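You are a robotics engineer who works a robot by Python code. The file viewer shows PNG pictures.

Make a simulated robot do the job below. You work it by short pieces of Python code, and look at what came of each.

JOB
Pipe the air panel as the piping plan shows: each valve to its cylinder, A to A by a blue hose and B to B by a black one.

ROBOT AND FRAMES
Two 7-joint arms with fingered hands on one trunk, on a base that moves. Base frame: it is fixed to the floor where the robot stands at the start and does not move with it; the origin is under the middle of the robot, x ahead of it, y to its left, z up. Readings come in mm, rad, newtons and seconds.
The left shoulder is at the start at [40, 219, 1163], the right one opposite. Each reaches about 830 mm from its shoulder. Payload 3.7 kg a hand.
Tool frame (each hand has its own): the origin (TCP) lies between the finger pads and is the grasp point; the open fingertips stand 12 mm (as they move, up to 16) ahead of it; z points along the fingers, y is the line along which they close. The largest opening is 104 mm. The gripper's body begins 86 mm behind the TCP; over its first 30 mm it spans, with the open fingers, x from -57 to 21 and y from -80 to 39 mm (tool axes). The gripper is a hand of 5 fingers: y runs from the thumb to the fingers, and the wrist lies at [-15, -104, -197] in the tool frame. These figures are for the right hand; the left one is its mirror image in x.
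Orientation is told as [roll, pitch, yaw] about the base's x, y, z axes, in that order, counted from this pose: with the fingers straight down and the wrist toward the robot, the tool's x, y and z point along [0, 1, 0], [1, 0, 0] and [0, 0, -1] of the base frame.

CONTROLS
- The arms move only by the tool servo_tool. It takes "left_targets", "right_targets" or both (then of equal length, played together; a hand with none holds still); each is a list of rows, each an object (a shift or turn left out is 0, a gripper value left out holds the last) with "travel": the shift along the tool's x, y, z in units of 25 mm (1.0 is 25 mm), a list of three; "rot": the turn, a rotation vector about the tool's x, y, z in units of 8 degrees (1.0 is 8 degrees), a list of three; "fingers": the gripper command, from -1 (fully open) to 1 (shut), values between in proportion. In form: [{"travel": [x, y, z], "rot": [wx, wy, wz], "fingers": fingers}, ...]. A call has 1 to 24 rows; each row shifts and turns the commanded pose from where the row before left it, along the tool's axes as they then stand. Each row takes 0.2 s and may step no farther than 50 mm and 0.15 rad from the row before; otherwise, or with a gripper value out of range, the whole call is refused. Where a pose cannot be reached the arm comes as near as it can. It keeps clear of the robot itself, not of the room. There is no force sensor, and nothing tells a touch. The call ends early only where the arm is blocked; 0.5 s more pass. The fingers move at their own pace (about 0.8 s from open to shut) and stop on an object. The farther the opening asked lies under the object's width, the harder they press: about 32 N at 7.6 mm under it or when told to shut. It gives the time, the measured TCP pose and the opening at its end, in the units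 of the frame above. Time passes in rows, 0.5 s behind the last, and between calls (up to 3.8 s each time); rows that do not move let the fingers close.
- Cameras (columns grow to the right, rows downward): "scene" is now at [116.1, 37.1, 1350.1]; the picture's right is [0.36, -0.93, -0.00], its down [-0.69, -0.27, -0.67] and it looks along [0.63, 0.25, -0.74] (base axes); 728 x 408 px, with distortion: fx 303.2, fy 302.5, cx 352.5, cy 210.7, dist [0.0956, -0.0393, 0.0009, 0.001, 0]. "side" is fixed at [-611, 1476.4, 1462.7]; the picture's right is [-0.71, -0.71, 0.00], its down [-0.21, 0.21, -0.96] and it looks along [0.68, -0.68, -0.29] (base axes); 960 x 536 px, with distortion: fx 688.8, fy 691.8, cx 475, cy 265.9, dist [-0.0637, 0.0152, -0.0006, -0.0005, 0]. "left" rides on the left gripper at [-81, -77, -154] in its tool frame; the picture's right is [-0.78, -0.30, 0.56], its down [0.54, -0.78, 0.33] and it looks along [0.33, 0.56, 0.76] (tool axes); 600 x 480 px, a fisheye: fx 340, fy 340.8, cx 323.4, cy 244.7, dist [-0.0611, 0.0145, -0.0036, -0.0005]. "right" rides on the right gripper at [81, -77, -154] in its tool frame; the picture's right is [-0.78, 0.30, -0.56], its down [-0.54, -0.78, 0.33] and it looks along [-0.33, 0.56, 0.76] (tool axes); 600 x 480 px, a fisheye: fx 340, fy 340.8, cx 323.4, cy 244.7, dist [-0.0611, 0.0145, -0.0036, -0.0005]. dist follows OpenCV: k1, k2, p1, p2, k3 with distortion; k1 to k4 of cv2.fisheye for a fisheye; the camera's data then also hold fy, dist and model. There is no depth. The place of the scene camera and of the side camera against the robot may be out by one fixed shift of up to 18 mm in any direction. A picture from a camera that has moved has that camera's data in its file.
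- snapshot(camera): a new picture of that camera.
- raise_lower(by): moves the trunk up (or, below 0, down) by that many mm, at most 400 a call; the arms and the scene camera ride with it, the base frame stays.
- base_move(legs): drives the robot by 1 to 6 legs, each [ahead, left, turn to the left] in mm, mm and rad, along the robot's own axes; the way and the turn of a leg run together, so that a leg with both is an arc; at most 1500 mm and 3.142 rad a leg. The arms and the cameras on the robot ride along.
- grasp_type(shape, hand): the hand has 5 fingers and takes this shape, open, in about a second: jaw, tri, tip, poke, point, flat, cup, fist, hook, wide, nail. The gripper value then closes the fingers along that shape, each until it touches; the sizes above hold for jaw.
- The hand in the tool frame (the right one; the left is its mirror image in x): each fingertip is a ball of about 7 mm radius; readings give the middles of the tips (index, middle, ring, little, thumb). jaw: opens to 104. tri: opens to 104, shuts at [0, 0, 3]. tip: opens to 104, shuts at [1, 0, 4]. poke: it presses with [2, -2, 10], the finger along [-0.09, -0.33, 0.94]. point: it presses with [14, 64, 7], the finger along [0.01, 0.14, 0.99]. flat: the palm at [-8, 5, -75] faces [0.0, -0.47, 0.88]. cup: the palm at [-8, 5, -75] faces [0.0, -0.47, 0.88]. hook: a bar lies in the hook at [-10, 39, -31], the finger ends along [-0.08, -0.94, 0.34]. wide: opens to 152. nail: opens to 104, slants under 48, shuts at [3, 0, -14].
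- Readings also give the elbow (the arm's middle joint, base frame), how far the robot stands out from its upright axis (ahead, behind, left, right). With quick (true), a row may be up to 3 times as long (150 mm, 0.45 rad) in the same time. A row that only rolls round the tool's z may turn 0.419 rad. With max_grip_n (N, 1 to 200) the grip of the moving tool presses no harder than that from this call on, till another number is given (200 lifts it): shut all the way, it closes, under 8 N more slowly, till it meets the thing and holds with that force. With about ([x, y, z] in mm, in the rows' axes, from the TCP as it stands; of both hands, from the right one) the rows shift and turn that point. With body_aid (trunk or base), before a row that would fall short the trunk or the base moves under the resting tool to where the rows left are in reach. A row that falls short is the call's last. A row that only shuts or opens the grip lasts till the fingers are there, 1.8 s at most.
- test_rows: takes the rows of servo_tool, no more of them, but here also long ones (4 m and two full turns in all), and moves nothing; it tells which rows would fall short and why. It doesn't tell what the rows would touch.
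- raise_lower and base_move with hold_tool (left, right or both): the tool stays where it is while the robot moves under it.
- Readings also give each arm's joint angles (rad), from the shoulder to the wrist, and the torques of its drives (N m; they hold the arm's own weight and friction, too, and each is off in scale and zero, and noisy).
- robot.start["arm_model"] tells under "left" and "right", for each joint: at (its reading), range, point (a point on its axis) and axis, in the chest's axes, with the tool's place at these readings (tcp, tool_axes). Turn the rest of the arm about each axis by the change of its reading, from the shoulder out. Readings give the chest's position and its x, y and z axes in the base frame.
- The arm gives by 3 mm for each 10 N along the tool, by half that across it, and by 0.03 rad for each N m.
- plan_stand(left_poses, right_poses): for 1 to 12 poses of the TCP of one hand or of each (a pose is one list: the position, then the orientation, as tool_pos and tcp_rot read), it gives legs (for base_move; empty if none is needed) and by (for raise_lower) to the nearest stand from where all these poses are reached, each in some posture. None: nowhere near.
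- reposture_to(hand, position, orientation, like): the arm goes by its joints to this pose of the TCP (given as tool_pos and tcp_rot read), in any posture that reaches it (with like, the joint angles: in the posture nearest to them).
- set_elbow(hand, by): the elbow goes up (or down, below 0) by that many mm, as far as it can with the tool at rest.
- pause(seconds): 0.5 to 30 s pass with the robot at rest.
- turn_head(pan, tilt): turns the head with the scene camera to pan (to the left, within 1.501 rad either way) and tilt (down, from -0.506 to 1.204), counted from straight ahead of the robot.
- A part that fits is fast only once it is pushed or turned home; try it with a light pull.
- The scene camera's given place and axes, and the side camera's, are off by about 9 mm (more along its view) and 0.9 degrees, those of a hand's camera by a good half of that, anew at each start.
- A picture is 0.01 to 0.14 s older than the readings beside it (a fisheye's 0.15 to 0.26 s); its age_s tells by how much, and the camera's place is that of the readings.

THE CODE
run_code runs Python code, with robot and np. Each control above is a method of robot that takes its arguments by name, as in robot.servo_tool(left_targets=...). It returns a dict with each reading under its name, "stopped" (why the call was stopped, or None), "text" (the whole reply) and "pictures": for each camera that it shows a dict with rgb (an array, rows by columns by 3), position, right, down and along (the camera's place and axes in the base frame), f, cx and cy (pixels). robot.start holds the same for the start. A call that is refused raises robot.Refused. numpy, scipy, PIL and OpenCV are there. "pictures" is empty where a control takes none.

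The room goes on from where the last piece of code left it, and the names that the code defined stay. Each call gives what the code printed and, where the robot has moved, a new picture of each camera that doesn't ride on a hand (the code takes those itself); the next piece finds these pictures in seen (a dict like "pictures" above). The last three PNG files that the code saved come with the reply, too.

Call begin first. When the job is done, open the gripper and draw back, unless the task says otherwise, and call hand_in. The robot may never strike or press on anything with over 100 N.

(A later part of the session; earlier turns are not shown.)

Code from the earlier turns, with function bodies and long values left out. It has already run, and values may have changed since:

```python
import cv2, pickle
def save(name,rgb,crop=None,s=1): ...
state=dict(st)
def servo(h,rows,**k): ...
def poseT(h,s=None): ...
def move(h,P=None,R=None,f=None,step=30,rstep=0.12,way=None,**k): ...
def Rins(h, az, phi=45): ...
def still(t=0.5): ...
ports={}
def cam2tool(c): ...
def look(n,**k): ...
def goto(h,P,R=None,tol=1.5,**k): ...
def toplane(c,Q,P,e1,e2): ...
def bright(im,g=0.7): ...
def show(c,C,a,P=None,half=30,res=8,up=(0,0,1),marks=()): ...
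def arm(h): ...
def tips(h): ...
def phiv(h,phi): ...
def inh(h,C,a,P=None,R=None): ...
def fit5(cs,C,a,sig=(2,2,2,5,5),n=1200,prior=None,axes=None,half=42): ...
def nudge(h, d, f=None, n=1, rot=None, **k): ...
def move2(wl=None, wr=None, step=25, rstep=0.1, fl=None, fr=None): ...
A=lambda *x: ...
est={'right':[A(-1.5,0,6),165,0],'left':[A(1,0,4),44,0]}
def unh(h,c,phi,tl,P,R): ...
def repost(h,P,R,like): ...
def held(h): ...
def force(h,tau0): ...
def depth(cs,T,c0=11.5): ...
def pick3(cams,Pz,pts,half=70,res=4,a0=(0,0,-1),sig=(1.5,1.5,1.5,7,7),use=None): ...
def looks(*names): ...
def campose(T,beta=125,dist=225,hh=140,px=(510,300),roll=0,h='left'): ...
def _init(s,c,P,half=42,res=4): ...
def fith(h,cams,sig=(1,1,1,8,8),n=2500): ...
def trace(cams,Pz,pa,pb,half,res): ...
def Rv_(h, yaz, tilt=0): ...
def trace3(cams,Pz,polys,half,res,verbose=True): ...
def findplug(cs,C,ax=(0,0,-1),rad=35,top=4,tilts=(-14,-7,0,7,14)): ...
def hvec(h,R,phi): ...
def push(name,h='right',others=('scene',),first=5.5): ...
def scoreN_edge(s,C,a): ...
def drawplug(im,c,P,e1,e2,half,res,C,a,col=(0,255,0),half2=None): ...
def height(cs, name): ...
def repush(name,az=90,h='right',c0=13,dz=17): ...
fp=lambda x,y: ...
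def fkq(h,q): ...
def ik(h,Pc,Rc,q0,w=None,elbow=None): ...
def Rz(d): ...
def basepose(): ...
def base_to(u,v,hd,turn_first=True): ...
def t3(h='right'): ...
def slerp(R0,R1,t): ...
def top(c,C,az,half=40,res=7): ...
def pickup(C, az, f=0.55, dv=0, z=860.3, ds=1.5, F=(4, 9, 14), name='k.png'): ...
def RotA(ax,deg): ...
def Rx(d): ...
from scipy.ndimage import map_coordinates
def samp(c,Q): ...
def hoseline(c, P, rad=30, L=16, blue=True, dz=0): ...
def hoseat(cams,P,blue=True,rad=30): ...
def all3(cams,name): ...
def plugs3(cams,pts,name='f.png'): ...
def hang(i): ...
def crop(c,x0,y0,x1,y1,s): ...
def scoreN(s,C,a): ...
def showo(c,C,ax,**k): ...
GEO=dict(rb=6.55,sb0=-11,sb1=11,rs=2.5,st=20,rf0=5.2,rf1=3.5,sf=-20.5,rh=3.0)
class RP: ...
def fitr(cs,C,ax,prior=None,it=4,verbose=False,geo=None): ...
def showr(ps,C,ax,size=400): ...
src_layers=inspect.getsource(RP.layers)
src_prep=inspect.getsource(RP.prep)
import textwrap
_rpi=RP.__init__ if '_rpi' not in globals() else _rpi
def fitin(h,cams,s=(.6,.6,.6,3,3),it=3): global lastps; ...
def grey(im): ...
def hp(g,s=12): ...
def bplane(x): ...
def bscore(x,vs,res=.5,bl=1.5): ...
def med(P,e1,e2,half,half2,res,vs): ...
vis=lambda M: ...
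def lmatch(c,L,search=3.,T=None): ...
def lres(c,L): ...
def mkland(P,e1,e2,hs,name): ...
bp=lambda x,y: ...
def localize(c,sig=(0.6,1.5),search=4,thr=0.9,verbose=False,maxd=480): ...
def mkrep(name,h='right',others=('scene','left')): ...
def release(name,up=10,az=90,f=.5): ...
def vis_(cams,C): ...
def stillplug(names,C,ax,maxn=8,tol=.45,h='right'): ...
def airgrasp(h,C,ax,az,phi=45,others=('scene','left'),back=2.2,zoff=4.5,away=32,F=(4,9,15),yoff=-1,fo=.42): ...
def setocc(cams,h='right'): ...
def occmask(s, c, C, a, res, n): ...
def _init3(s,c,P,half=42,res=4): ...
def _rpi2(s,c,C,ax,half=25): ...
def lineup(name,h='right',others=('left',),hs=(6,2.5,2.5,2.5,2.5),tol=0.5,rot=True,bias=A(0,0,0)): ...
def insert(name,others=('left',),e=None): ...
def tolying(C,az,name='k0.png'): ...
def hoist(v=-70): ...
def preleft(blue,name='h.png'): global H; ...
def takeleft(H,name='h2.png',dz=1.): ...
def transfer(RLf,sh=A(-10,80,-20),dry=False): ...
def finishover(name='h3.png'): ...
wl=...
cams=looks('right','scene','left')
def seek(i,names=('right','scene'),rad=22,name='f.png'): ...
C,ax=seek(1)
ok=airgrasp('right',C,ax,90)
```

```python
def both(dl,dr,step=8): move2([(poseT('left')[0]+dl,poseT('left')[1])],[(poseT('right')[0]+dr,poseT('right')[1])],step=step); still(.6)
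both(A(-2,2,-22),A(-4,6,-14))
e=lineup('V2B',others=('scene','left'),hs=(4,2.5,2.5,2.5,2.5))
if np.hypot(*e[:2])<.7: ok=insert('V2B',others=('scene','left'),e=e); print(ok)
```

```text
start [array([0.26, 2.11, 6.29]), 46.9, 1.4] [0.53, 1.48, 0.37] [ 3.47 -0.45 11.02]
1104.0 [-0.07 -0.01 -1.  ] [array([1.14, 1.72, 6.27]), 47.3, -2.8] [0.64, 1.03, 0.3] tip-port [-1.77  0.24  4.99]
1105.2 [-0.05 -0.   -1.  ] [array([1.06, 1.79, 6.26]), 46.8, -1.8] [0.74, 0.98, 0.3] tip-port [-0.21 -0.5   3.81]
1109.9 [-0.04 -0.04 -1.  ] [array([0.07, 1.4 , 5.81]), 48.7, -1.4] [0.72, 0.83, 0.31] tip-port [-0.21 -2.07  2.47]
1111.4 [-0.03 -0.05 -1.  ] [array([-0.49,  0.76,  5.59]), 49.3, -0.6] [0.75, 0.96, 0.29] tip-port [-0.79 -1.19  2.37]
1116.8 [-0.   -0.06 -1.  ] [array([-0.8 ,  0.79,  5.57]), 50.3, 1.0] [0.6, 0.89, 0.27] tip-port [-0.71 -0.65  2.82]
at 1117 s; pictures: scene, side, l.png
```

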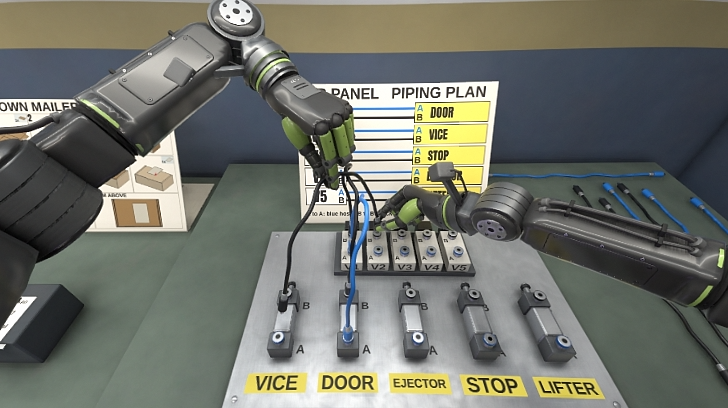

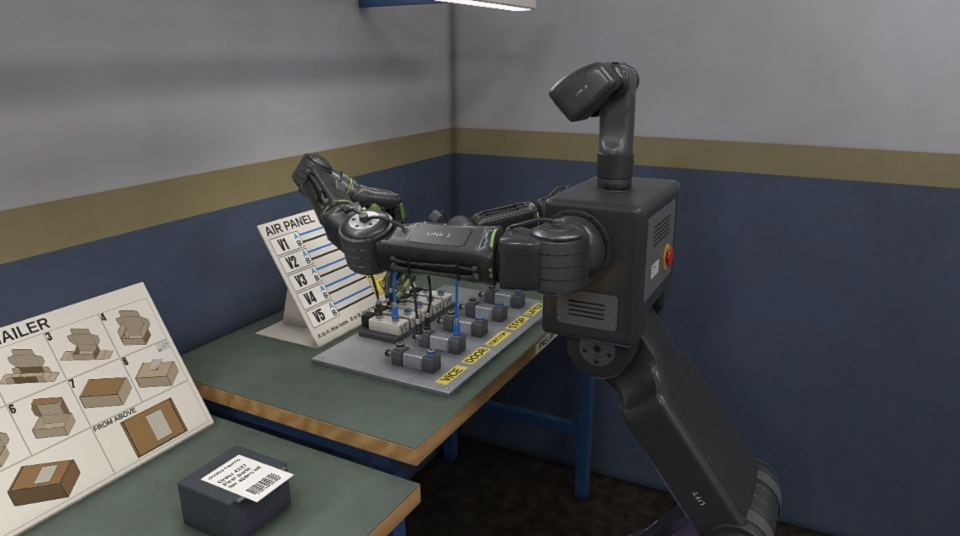

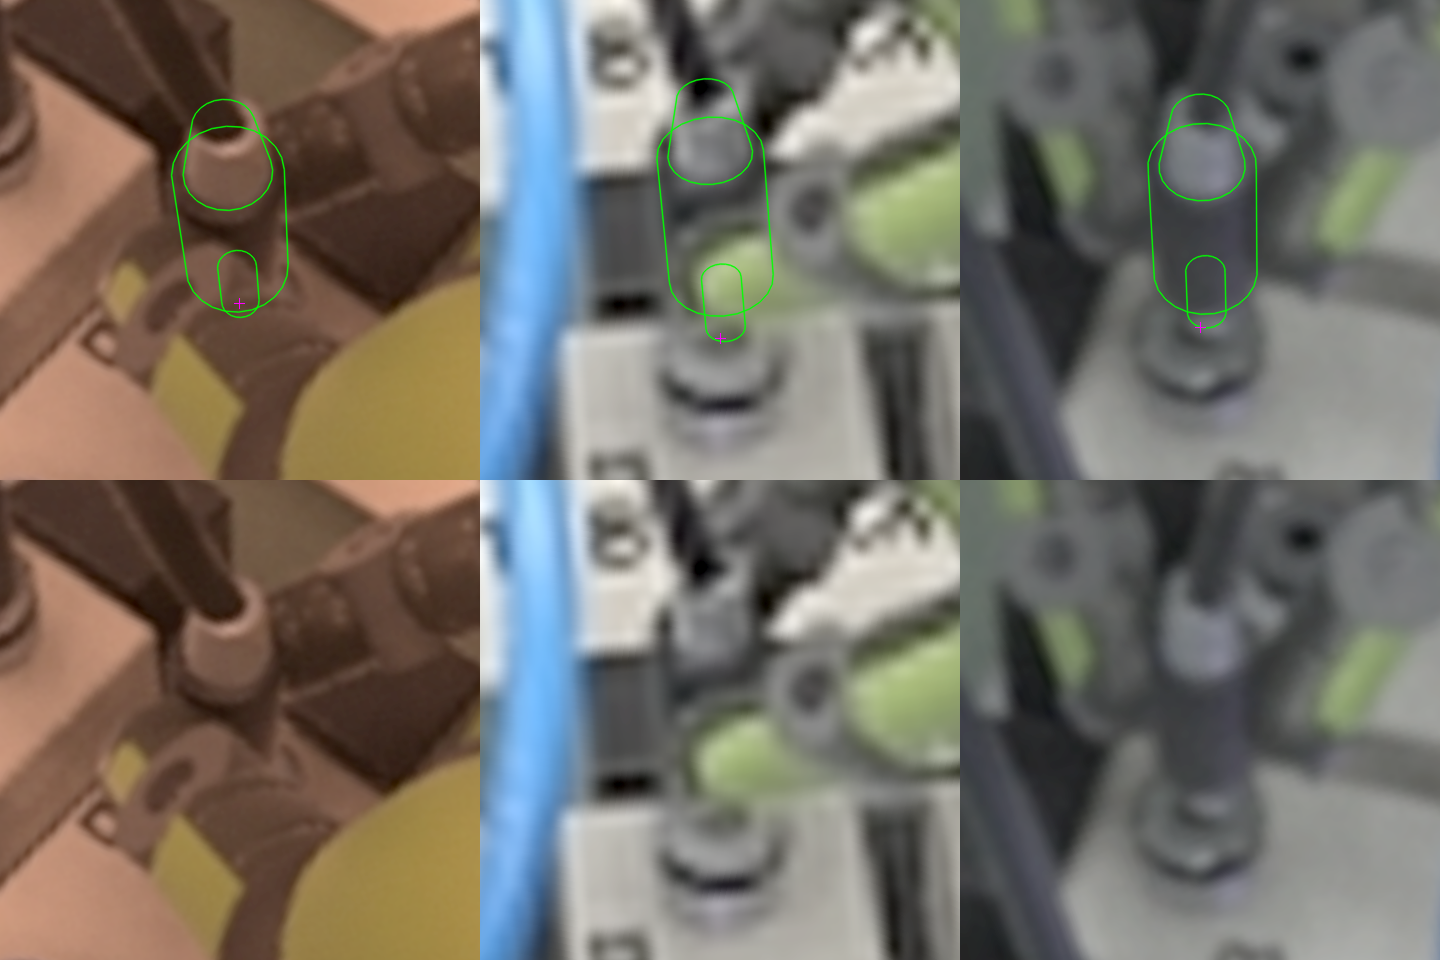

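```python
e=lineup('V2B',others=('scene','left'),hs=(2.2,2.2),tol=.55,rot=False)
if np.hypot(*e[:2])<.9: nudge('left',A(0,0,-5),n=2); ok=insert('V2B',others=('scene','left'),e=e); print(ok)
```

```text
start [array([-0.85,  0.63,  5.6 ]), 50.4, 0.4] [0.6, 0.89, 0.27] [-1.07 -0.71  2.77]
1117.9 [-0.01 -0.06 -1.  ] [array([-0.85,  0.63,  5.6 ]), 50.4, 0.4] [0.71, 0.9, 0.31] tip-port [ 0.17 -0.67  2.66]
1118.7 [-0.01 -0.06 -1.  ] [array([-0.67,  0.66,  5.54]), 50.0, 0.8] [0.69, 0.86, 0.27] tip-port [ 0.57 -0.27  2.64]
a by hand [-0.03  0.29 -1.64] seen [ 0.46 -1.88 -1.73] ax [ 0.02 -0.13 -0.99] [array([-1.3 ,  0.69,  5.21]), 54.3, 2.1] F [-1.69 -0.38 -1.31] [  0.8  10.8   2.8   0.7 -10.7   3. ]
b by hand [ 0.15 -2.07 -4.44] seen [ 0.24 -2.51 -4.18] ax [ 0.02 -0.15 -0.99] [array([-1.19,  0.76,  5.03]), 55.4, 2.1] F [-1.57 -0.26 -6.36] [  0.8  10.8   2.8   0.8 -10.2   3.3]
not entered
False
at 1124 s; pictures: scene, side, l.png, p.png
```

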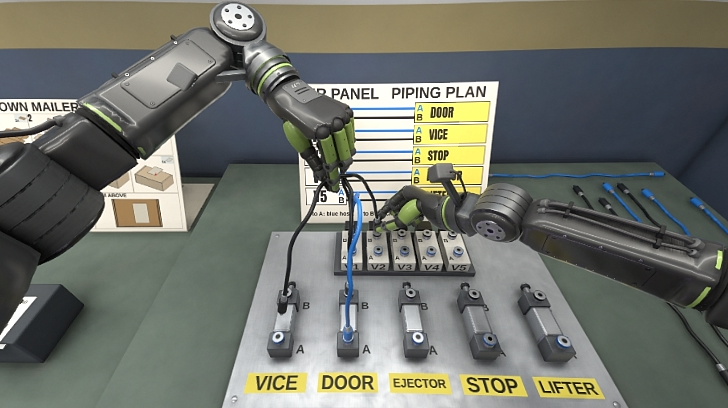

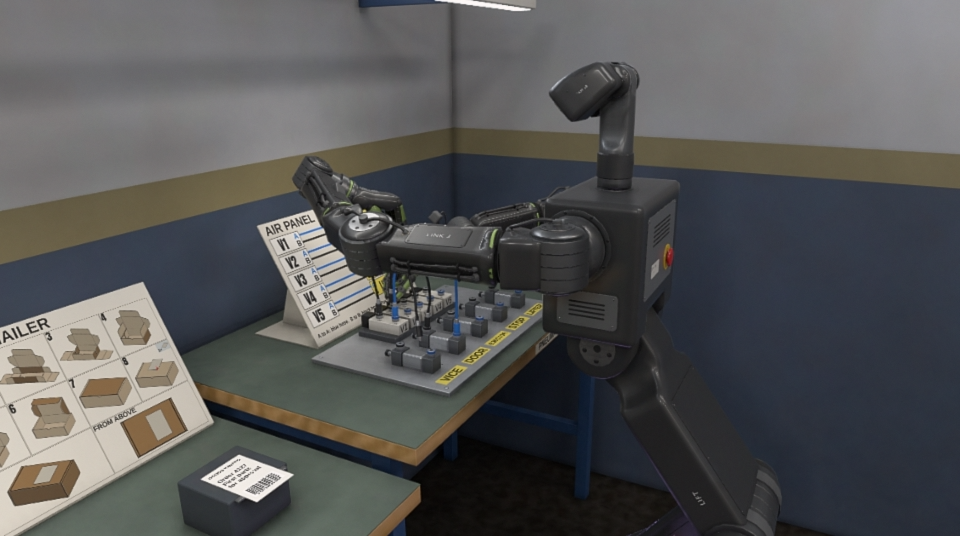

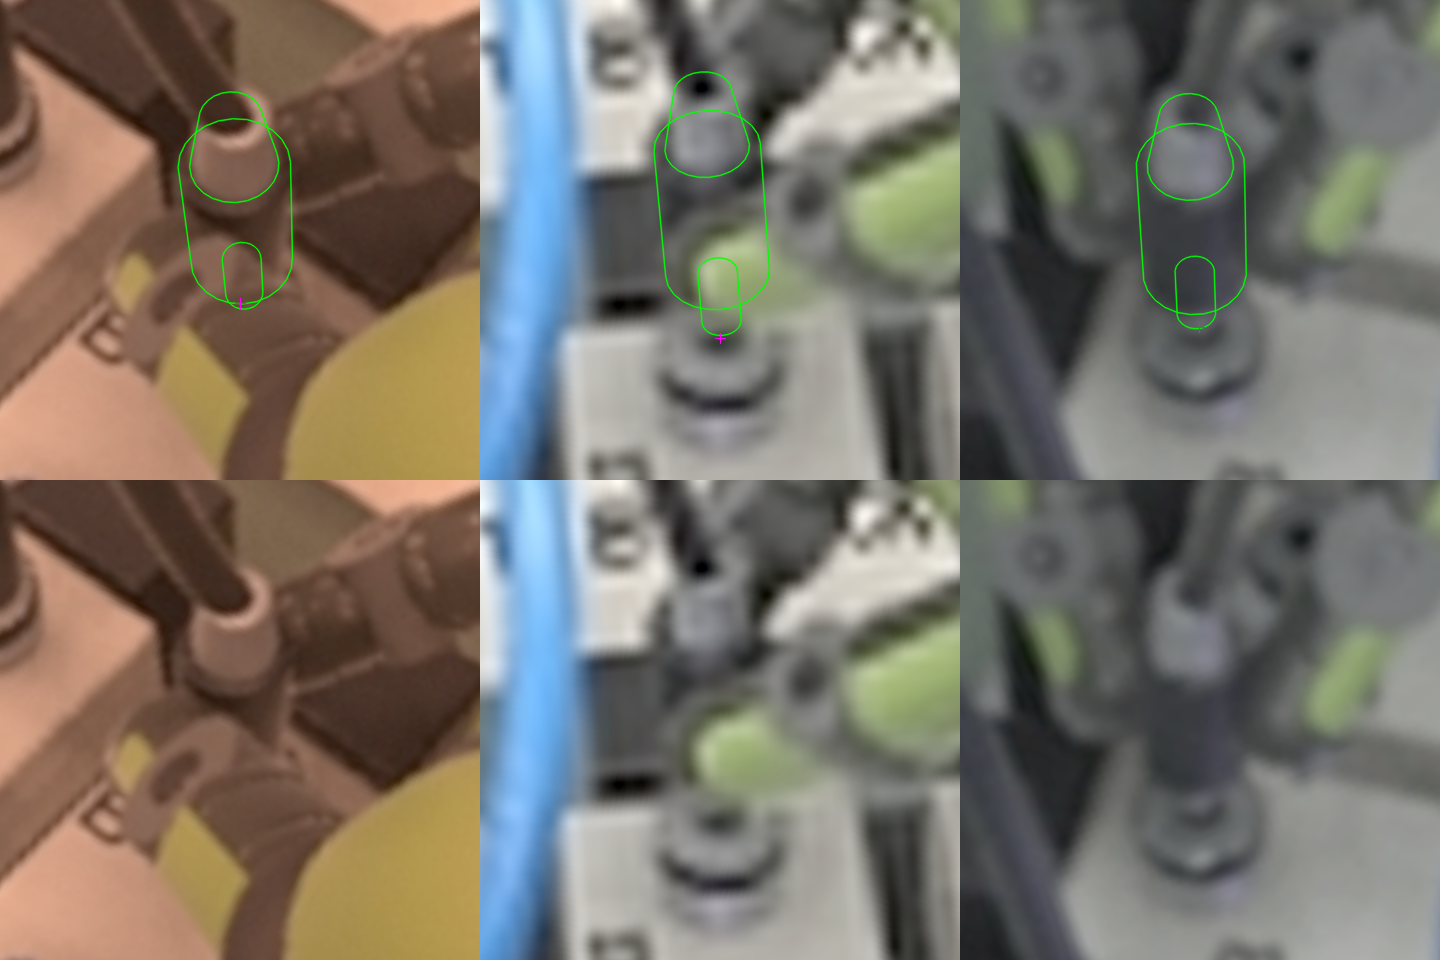

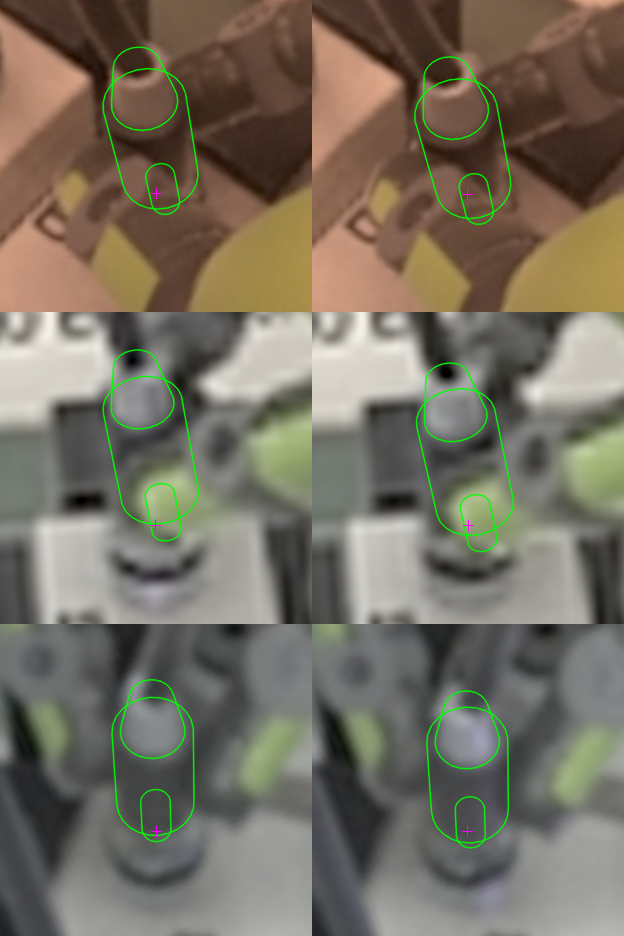

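```python
def _hosedir(s,C,a):
    q=toplane(s.c,np.array([C+a*GEO['sf'],C]),s.P,s.e1,s.e2); q0=q[0]; b=np.arctan2(*(q0-q[1])[::-1]); best=(-1e9,b)
    def sm(X): U=(X+s.half)*s.res-.5; return np.stack([map_coordinates(s.Y[...,k],[U[...,1],U[...,0]],order=1,mode='nearest') for k in range(3)],-1)*A(1,2,2)
    c0=sm(q0[None]+np.array([[0,0],[.7,0],[-.7,0],[0,.7],[0,-.7]])).mean(0)
    for th in b+np.radians(np.arange(-110,111,4)):
        d=A(np.cos(th),np.sin(th)); n=A(-d[1],d[0]); X=q0+np.arange(3,10.1,1)[:,None]*d
        ce=np.stack([sm(X+k*n) for k in (-1.6,0,1.6)]); m=ce.mean(0); con=[np.linalg.norm(sm(X+k*n)-m,axis=1).mean() for k in (-4.4,4.4)]
        sc=.5*min(con)+.25*sum(con)-.7*np.linalg.norm(ce-c0,axis=2).mean()
        if sc>best[0]: best=(sc,th)
    s.hd=np.cos(best[1])*s.e1+np.sin(best[1])*s.e2
RP.hosedir=_hosedir
src=textwrap.dedent(src_layers).replace("ci(G['sf']-9,G['rh'])","C+a*G['sf']+7*s.hd+G['rh']*(np.cos(t)[:,None]*s.e1+np.sin(t)[:,None]*s.e2)").replace('def layers','def _layers').replace("ci(G['sf'],G['rh'])])]","ci(G['sf'],G['rh'])]),ci(G['sf'],G['rf1'])]").replace("[4,3,2,1,0] if a@w>0 else [0,1,3,4,2]","[4,5,3,2,1,0] if a@w>0 else [0,1,3,4,2,5]").replace("[None]*5","[None]*6").replace("out[4]*l/3]","out[4]*(((s.X-q0[0])*(s.hd@s.e2)-(s.Yy-q0[1])*(s.hd@s.e1))/3).astype(np.float32),out[5]]").replace("    B=[out[0]","    q0=toplane(s.c,C+a*G['sf'],s.P,s.e1,s.e2)[0]\n    B=[out[0]")
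exec(src); RP.layers=_layers
src=textwrap.dedent(src_prep).replace("B,out=s.layers(C,a)","s.hosedir(C,a); B,out=s.layers(C,a)").replace("C+a*(GEO['sf']-9)","C+a*GEO['sf']+10.5*s.hd").replace("4.2*s.res","5.5*s.res").replace("GEO['sf']-1)","GEO['sf']+1.5)").replace("2.6*s.res","4.2*s.res").replace('def prep','def _prep').replace("dist>1.3*sg+.5","dist>1.3*sg+.5+MARG[0]*s.res").replace("dist<1.3*s.sy+.5","dist<1.3*s.sy+.5+MARG[0]*s.res")
exec(src); RP.prep=_prep
def _rpi2(s,c,C,ax,half=28):
    c2=dict(c); c2.pop('occ',None); _rpi(s,c2,C,ax,half,*{'scene':(.55,1.1),'right':(.75,1.4),'left':(.85,1.4)}[c['name']]); s.c=c
    s.occ=occmask(s,c,np.array(C,float),np.array(ax,float),s.res,s.n); s.prep(C,ax)
RP.__init__=_rpi2
def showr(ps,C,ax,size=400):
    rs=lambda im:cv2.resize(bright(im),(size,size),interpolation=cv2.INTER_CUBIC)
    return np.vstack([np.hstack([cv2.resize(show(p.c,C,ax,P=p.P,half=p.half,res=8),(size,size)) for p in ps]),np.hstack([rs(p.resid(C,ax,img=True)) for p in ps])])
cams=lcams; T=ports['V2B']; P,R=cam2tool(cams[0]); C0,a0=unh('right',*est['right'],P,R)
for Cs,as_ in ((C0,a0),(T+A(0,0,16),A(0,0,-1))):
    C1,a1,f,ps=fitr(cams,Cs,as_,it=6); print(C1+20*a1-T,a1,f,inh('right',C1,a1,P,R))
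C5,a5,f5=fit5(cams,C1,a1,(.7,.7,.7,4,4),1500); print('edge',C5+20*a5-T,a5,f5)
save('f.png',showr(ps,C1,a1,560))
```

```text
[-0.45 -2.07 -3.77] [ 0.01 -0.13 -0.99] [0.56, 0.64, 0.49] (array([-0.75,  0.27,  4.84]), 54.6, 1.5)
[-1.66  4.98 -7.7 ] [-0.14  0.11 -0.98] [0.92, 1.07, 0.62] (array([-2.25,  2.11,  9.15]), 40.4, -6.9)
edge [-0.43  3.51 -5.27] [-0.01  0.05 -1.  ] [36, 62, 57]
at 1124 s; pictures: f.png
```

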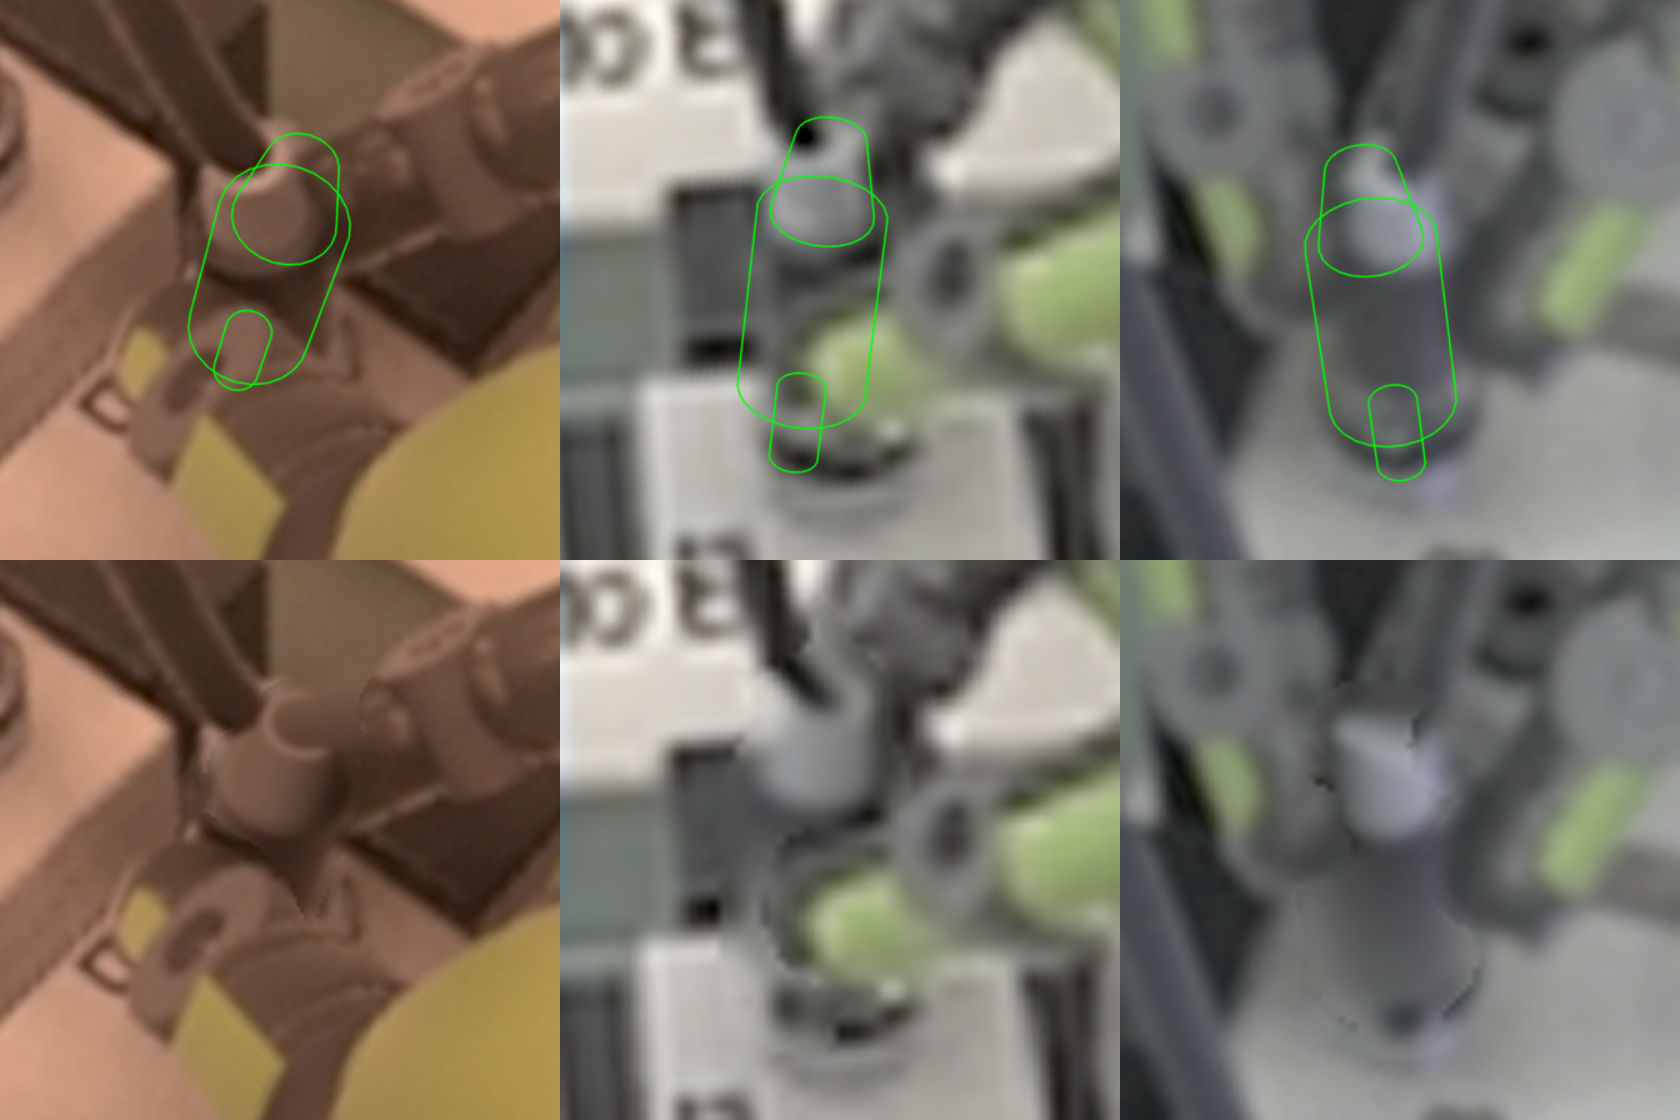

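```python
anchor={}
def fitin(h,cams,s=(.6,.6,.6,3,3),it=3,hole=None):
    own=[c for c in cams if c['name']==h][0]; P,R=cam2tool(own); C0,a0=unh(h,*est[h],P,R); setocc(cams,h); vis=vis_(cams,C0)
    hv=hvec(h,R,45)
    def prior(C,a):
        r=[(C-C0)/s[0],np.degrees(a-a0)/s[3]]
        if anchor.get(h) is not None: r.append([((C-2.2*a-P)@hv-anchor[h])/.3])
        if hole is not None: r.append((C+a*(hole[2]-1-C[2])/a[2]-hole)[:2]/.1)
        return np.concatenate(r)
    C,ax,f,ps=fitr(vis,C0,a0,prior=prior,it=it); est[h]=list(inh(h,C,ax,P,R)); global lastps; lastps=ps
    return C,ax,f
def mkrep(name,h='right',others=('scene','left')):
    T=ports[name]; names=(h,)+others; tau0=np.array(state[h+'_joint torques']); ims=[]
    def rep(tag,hole=False):
        cams=looks(*names); P,R=cam2tool(cams[0]); F=force(h,tau0); C,ax=unh(h,*est[h],P,R); e0=C+20*ax-T
        C,ax,f=fitin(h,cams,hole=T if hole else None)
        print(tag,'by hand',e0,'seen',C+20*ax-T,'ax',ax,est[h],'F',F,tips(h)[0].ravel())
        ims.append(np.vstack([show(c,C,ax,P=T+A(0,0,14),half=26,res=6,marks=[T]) for c in cams])); save('p.png',np.hstack(ims[-6:])); globals()['lcams']=cams; return C+20*ax-T
    return rep
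def insert(name,others=('left',),e=None):
    T=ports[name]
    if e is None: cams=[look(n) for n in ('right',)+others]; C,ax,f=fitin('right',cams); e=C+20*ax-T; print('start',e,ax)
    if np.hypot(*e[:2])>1.3: return False
    rep=mkrep(name,others=others); tau0=np.array(state['right_joint torques'])
    nudge('right',A(-.7*e[0],-.7*e[1],-max(e[2]+1.8,2)),n=2); e=rep('a')
    nudge('right',A(0,0,-5),n=2); e=rep('b')
    if e[2]>-2.3 or np.hypot(*e[:2])>3.5: print('not entered'); nudge('right',A(0,0,8),n=2); return False
    anchor['right']=None; C,ax,f=fitin('right',lcams,hole=T)
    for i in range(5):
        P,R=cam2tool(lcams[0]); C,ax=unh('right',*est['right'],P,R); d=np.clip(-(C-T)[:2]*.8,-1.5,1.5); z0=e[2]
        nudge('right',A(*d,-6 if i<2 else -4),n=2); e=rep('p%d'%i,True); F=force('right',tau0)
        if e[2]<-8.3 and (abs(e[2]-z0)<.7 or F[2]<-15.5): return True
        if F[2]<-20 or held('right')<17: break
    return False
C1,a1,f,ps=fitr(lcams,C0,a0,it=4,prior=lambda C,a:(C+a*(T[2]-1-C[2])/a[2]-T)[:2]/.1); print(C1+20*a1-T,a1,f,inh('right',C1,a1,P,R))
est['right']=list(inh('right',C1,a1,P,R)); anchor['right']=float((C1-2.2*a1-P)@hvec('right',R,45)); print(anchor)
e=lineup('V2B',others=('scene','left'),hs=(2.5,2.2,2.2),tol=.55)
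if np.hypot(*e[:2])<.9: ok=insert('V2B',others=('scene','left'),e=e); print(ok)
```

```text
[-0.04 -0.17 -3.88] [ 0.02 -0.09 -1.  ] [0.57, 0.61, 0.49] (array([-0.1 ,  0.49,  5.54]), 51.9, 2.1)
{'right': 4.108805695994182}
start [array([0.15, 0.08, 6.52]), 45.6, 1.5] [0.71, 0.9, 0.35] [-1.28  2.99  1.33]
1125.7 [ 0.02 -0.04 -1.  ] [array([-1.05,  1.45,  5.64]), 49.3, 2.1] [0.55, 0.9, 0.35] tip-port [ 0.28 -1.41 -0.52]
1127.3 [ 0.   -0.06 -1.  ] [array([-1.21,  1.41,  5.76]), 50.3, 1.4] [0.49, 1.05, 0.29] tip-port [ 0.08 -1.83  0.89]
1128.4 [ 0.01 -0.06 -1.  ] [array([-1.08,  1.42,  5.8 ]), 50.1, 1.7] [0.53, 1.06, 0.39] tip-port [ 0.57 -0.05  2.09]
a by hand [ 0.72 -0.07 -1.89] seen [-4.19  1.09 -4.11] ax [-0.2  -0.01 -0.98] [array([-2.92,  0.85,  7.65]), 47.0, -10.6] F [-3.62 -1.69 -0.28] [ 1.   9.6  4.4 -0.3 -7.9  3.3]
b by hand [-4.48  1.98 -6.41] seen [-6.66  2.12 -6.45] ax [-0.28 -0.02 -0.96] [array([-2.96,  0.24,  8.25]), 47.8, -15.2] F [-2.19 -1.45 -4.21] [ 1.   9.6  4.4 -0.3 -7.9  3.3]
not entered
False
at 1134 s; pictures: scene, side, l.png, p.png
```

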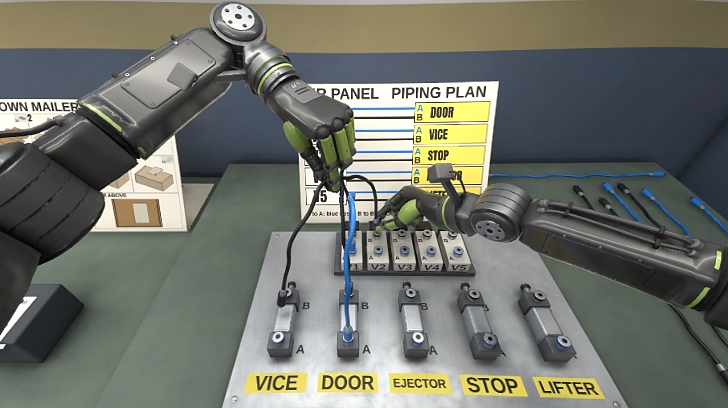

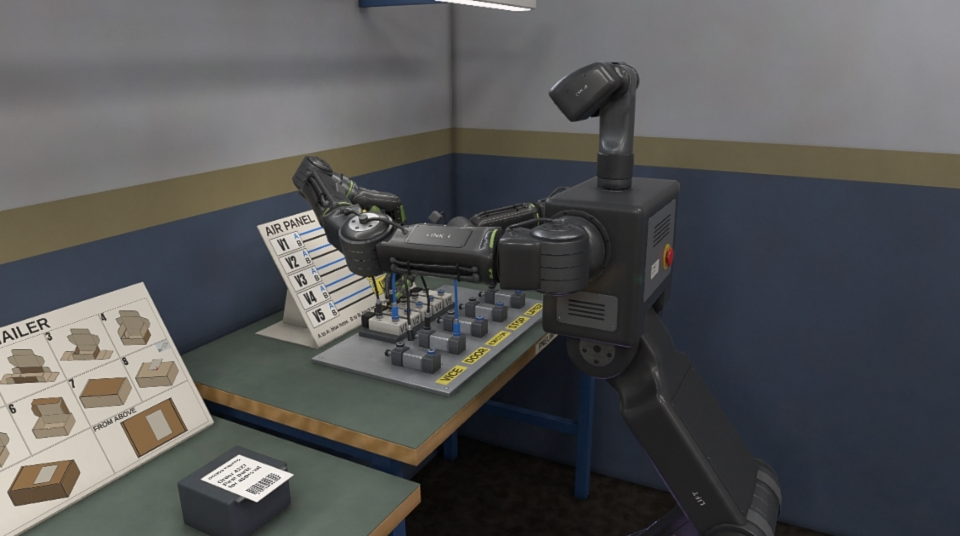

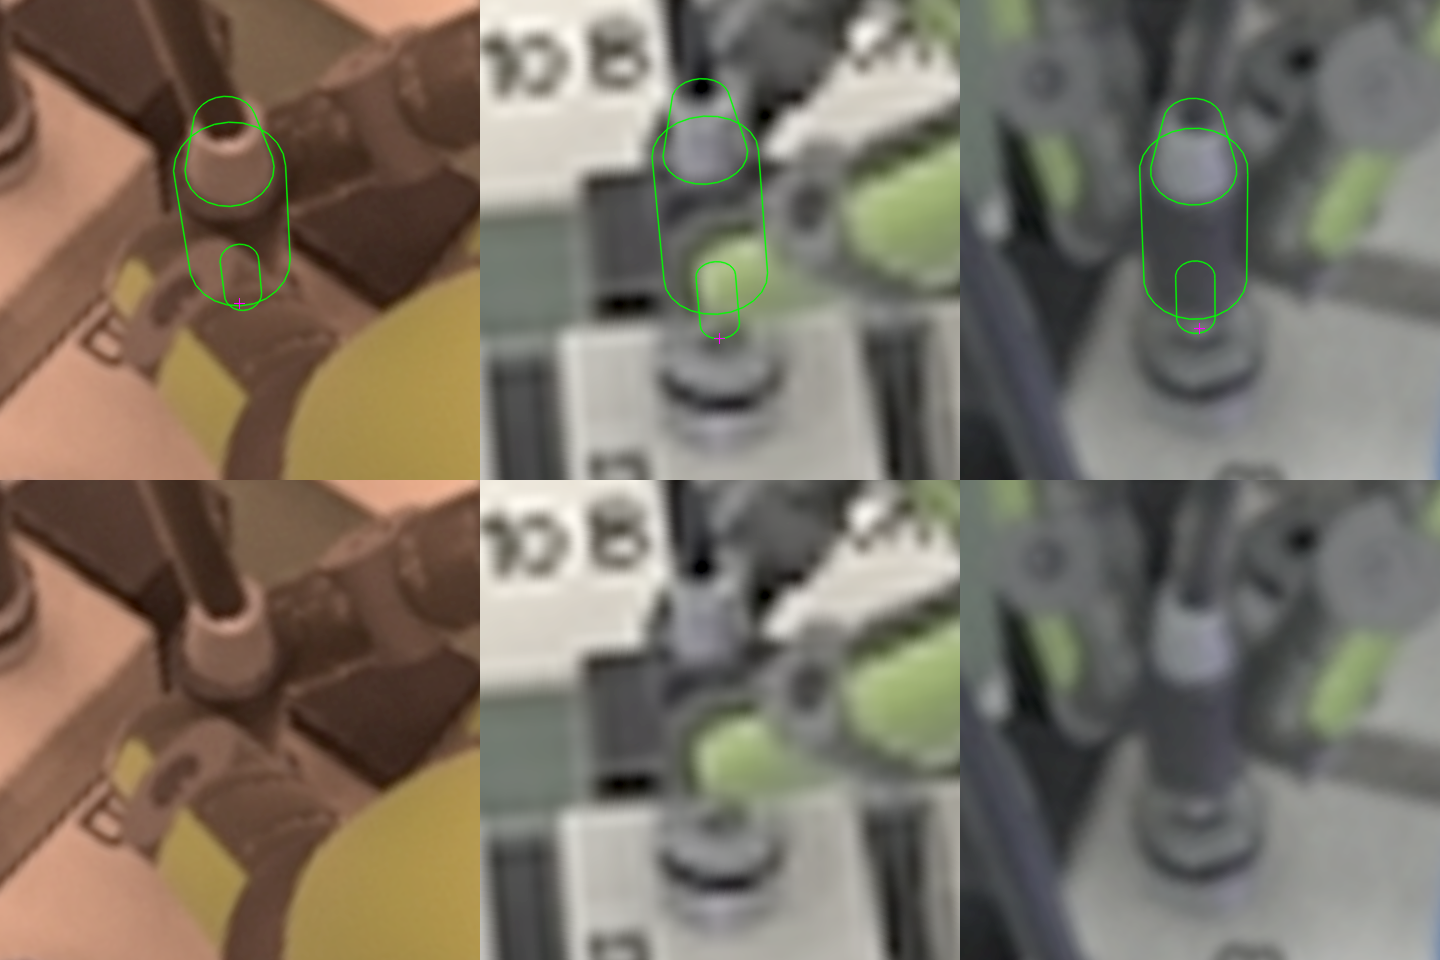

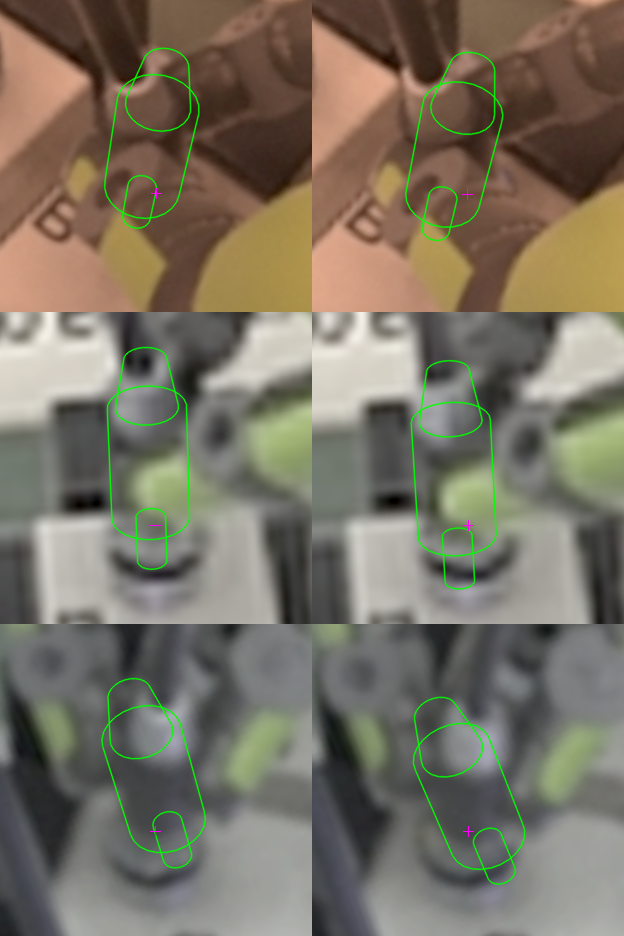

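```python
cams=looks('right','scene','left'); setocc(cams); P,R=cam2tool(cams[0]); print(tips('right')[0].ravel())
res=[fit5(cams,T+A(dx,dy,22),A(0,0,-1),(1.5,1.5,1.5,8,8),2000) for dx,dy in ((0,0),(-2,2),(0,3))]
for C,ax,f in res: print(C+20*ax-T,ax,f,inh('right',C,ax,P,R))
C,ax,f=max(res,key=lambda r:sum(r[2])); C,ax,f,ps=fitr(cams,C,ax); print(C+20*ax-T,ax,f,inh('right',C,ax,P,R))
save('f.png',np.vstack([np.hstack([show(c,C,ax,P=T+A(0,0,18),half=30,res=9,marks=[T]) for c in cams]),np.hstack([show(c,None,None,P=T+A(0,0,18),half=30,res=9) for c in cams])]))
```

```text
[ 1.   9.6  4.4 -0.3 -7.9  3.3]
[-2.51  0.47  1.56] [-0.02 -0.09 -1.  ] [54, 57, 44] (array([ 0.42, -1.05,  5.87]), 51.9, 0.0)
[-1.78  6.58  1.97] [ 0.01  0.08 -1.  ] [41, 63, 61] (array([ 2.63, -0.93,  7.56]), 42.2, 1.8)
[-2.92  1.05  1.56] [-0.03 -0.08 -1.  ] [53, 58, 49] (array([ 0.64, -1.22,  6.08]), 51.1, -0.7)
[0.6  2.08 1.63] [ 0.09 -0.05 -1.  ] [0.73, 0.65, 0.35] (array([ 1.02, -0.05,  6.39]), 49.6, 6.1)
at 1135 s; pictures: scene, side, f.png
```

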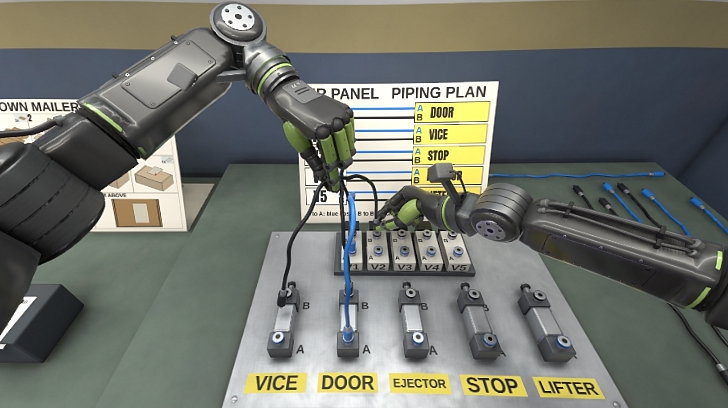

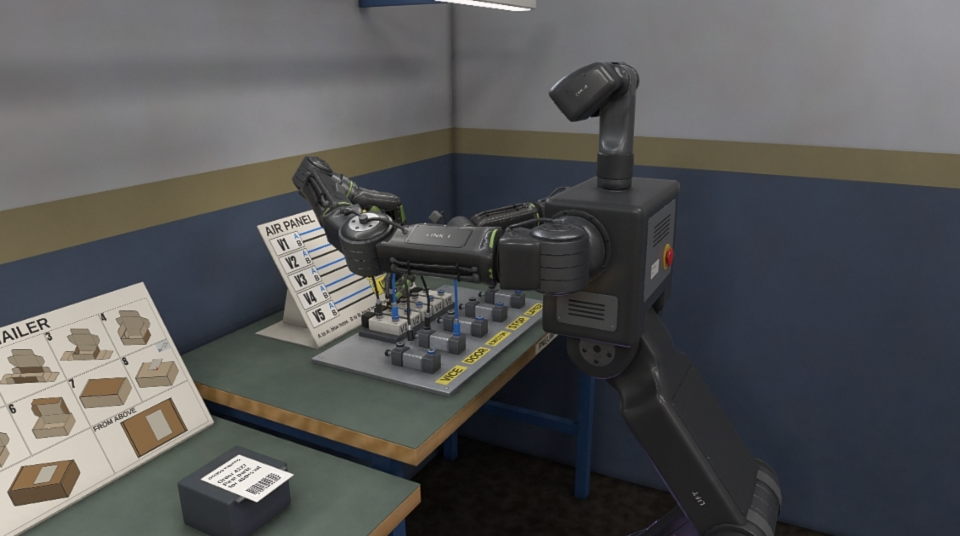

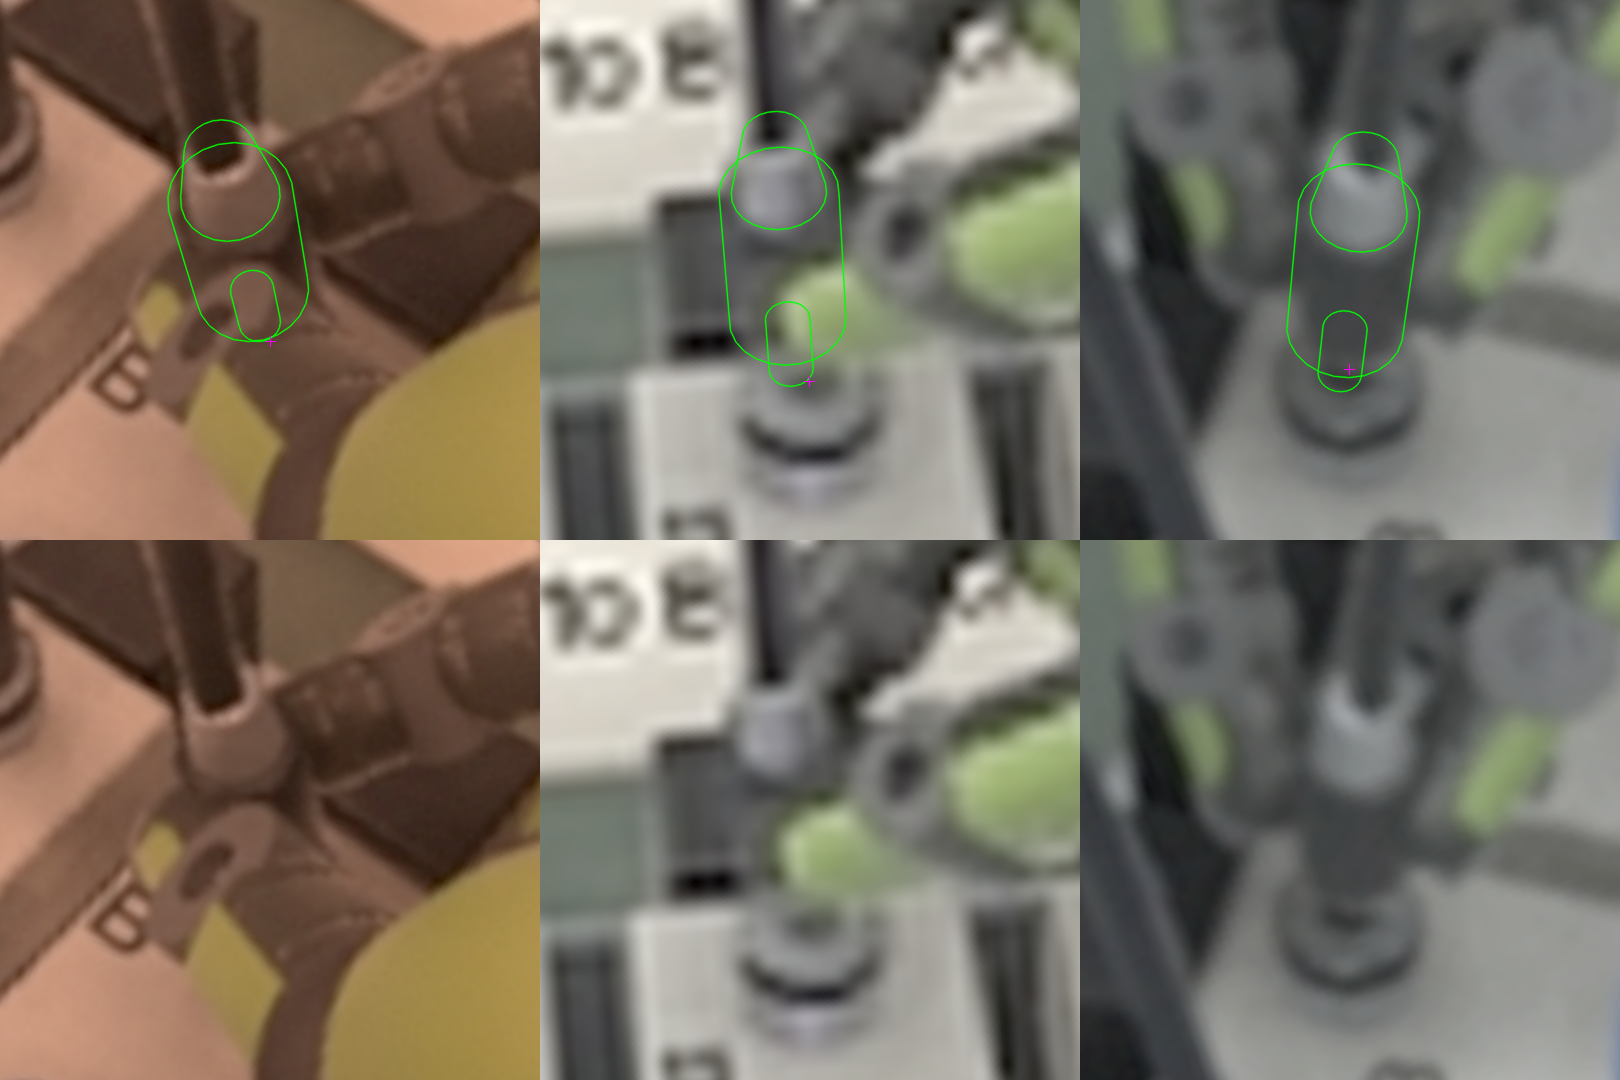

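```python
both(A(0,0,14),A(0,0,8)); both(A(2,-2,14),A(2,-4,14)); servo('right',[{'fingers':.42},{},{}],max_grip_n=4); anchor['right']=None
nudge('right',A(0,-50,10),n=4); still(2.5)
C,ax=seek(1,names=('right','scene','left'),rad=16); cal=[(looks('right','scene','left'),C,ax)]
```

```text
expected [739.69 334.08 952.34] [-0.02  0.06 -1.  ] found [742.62 329.2  957.22] [ 0.13 -0.26 -0.96] [117, 104, 65]
[743.12 329.75 956.03] [ 0.15 -0.23 -0.96] [0.45, 0.86, 0.56]
at 1144 s; pictures: scene, side, e_f.png, f.png
```

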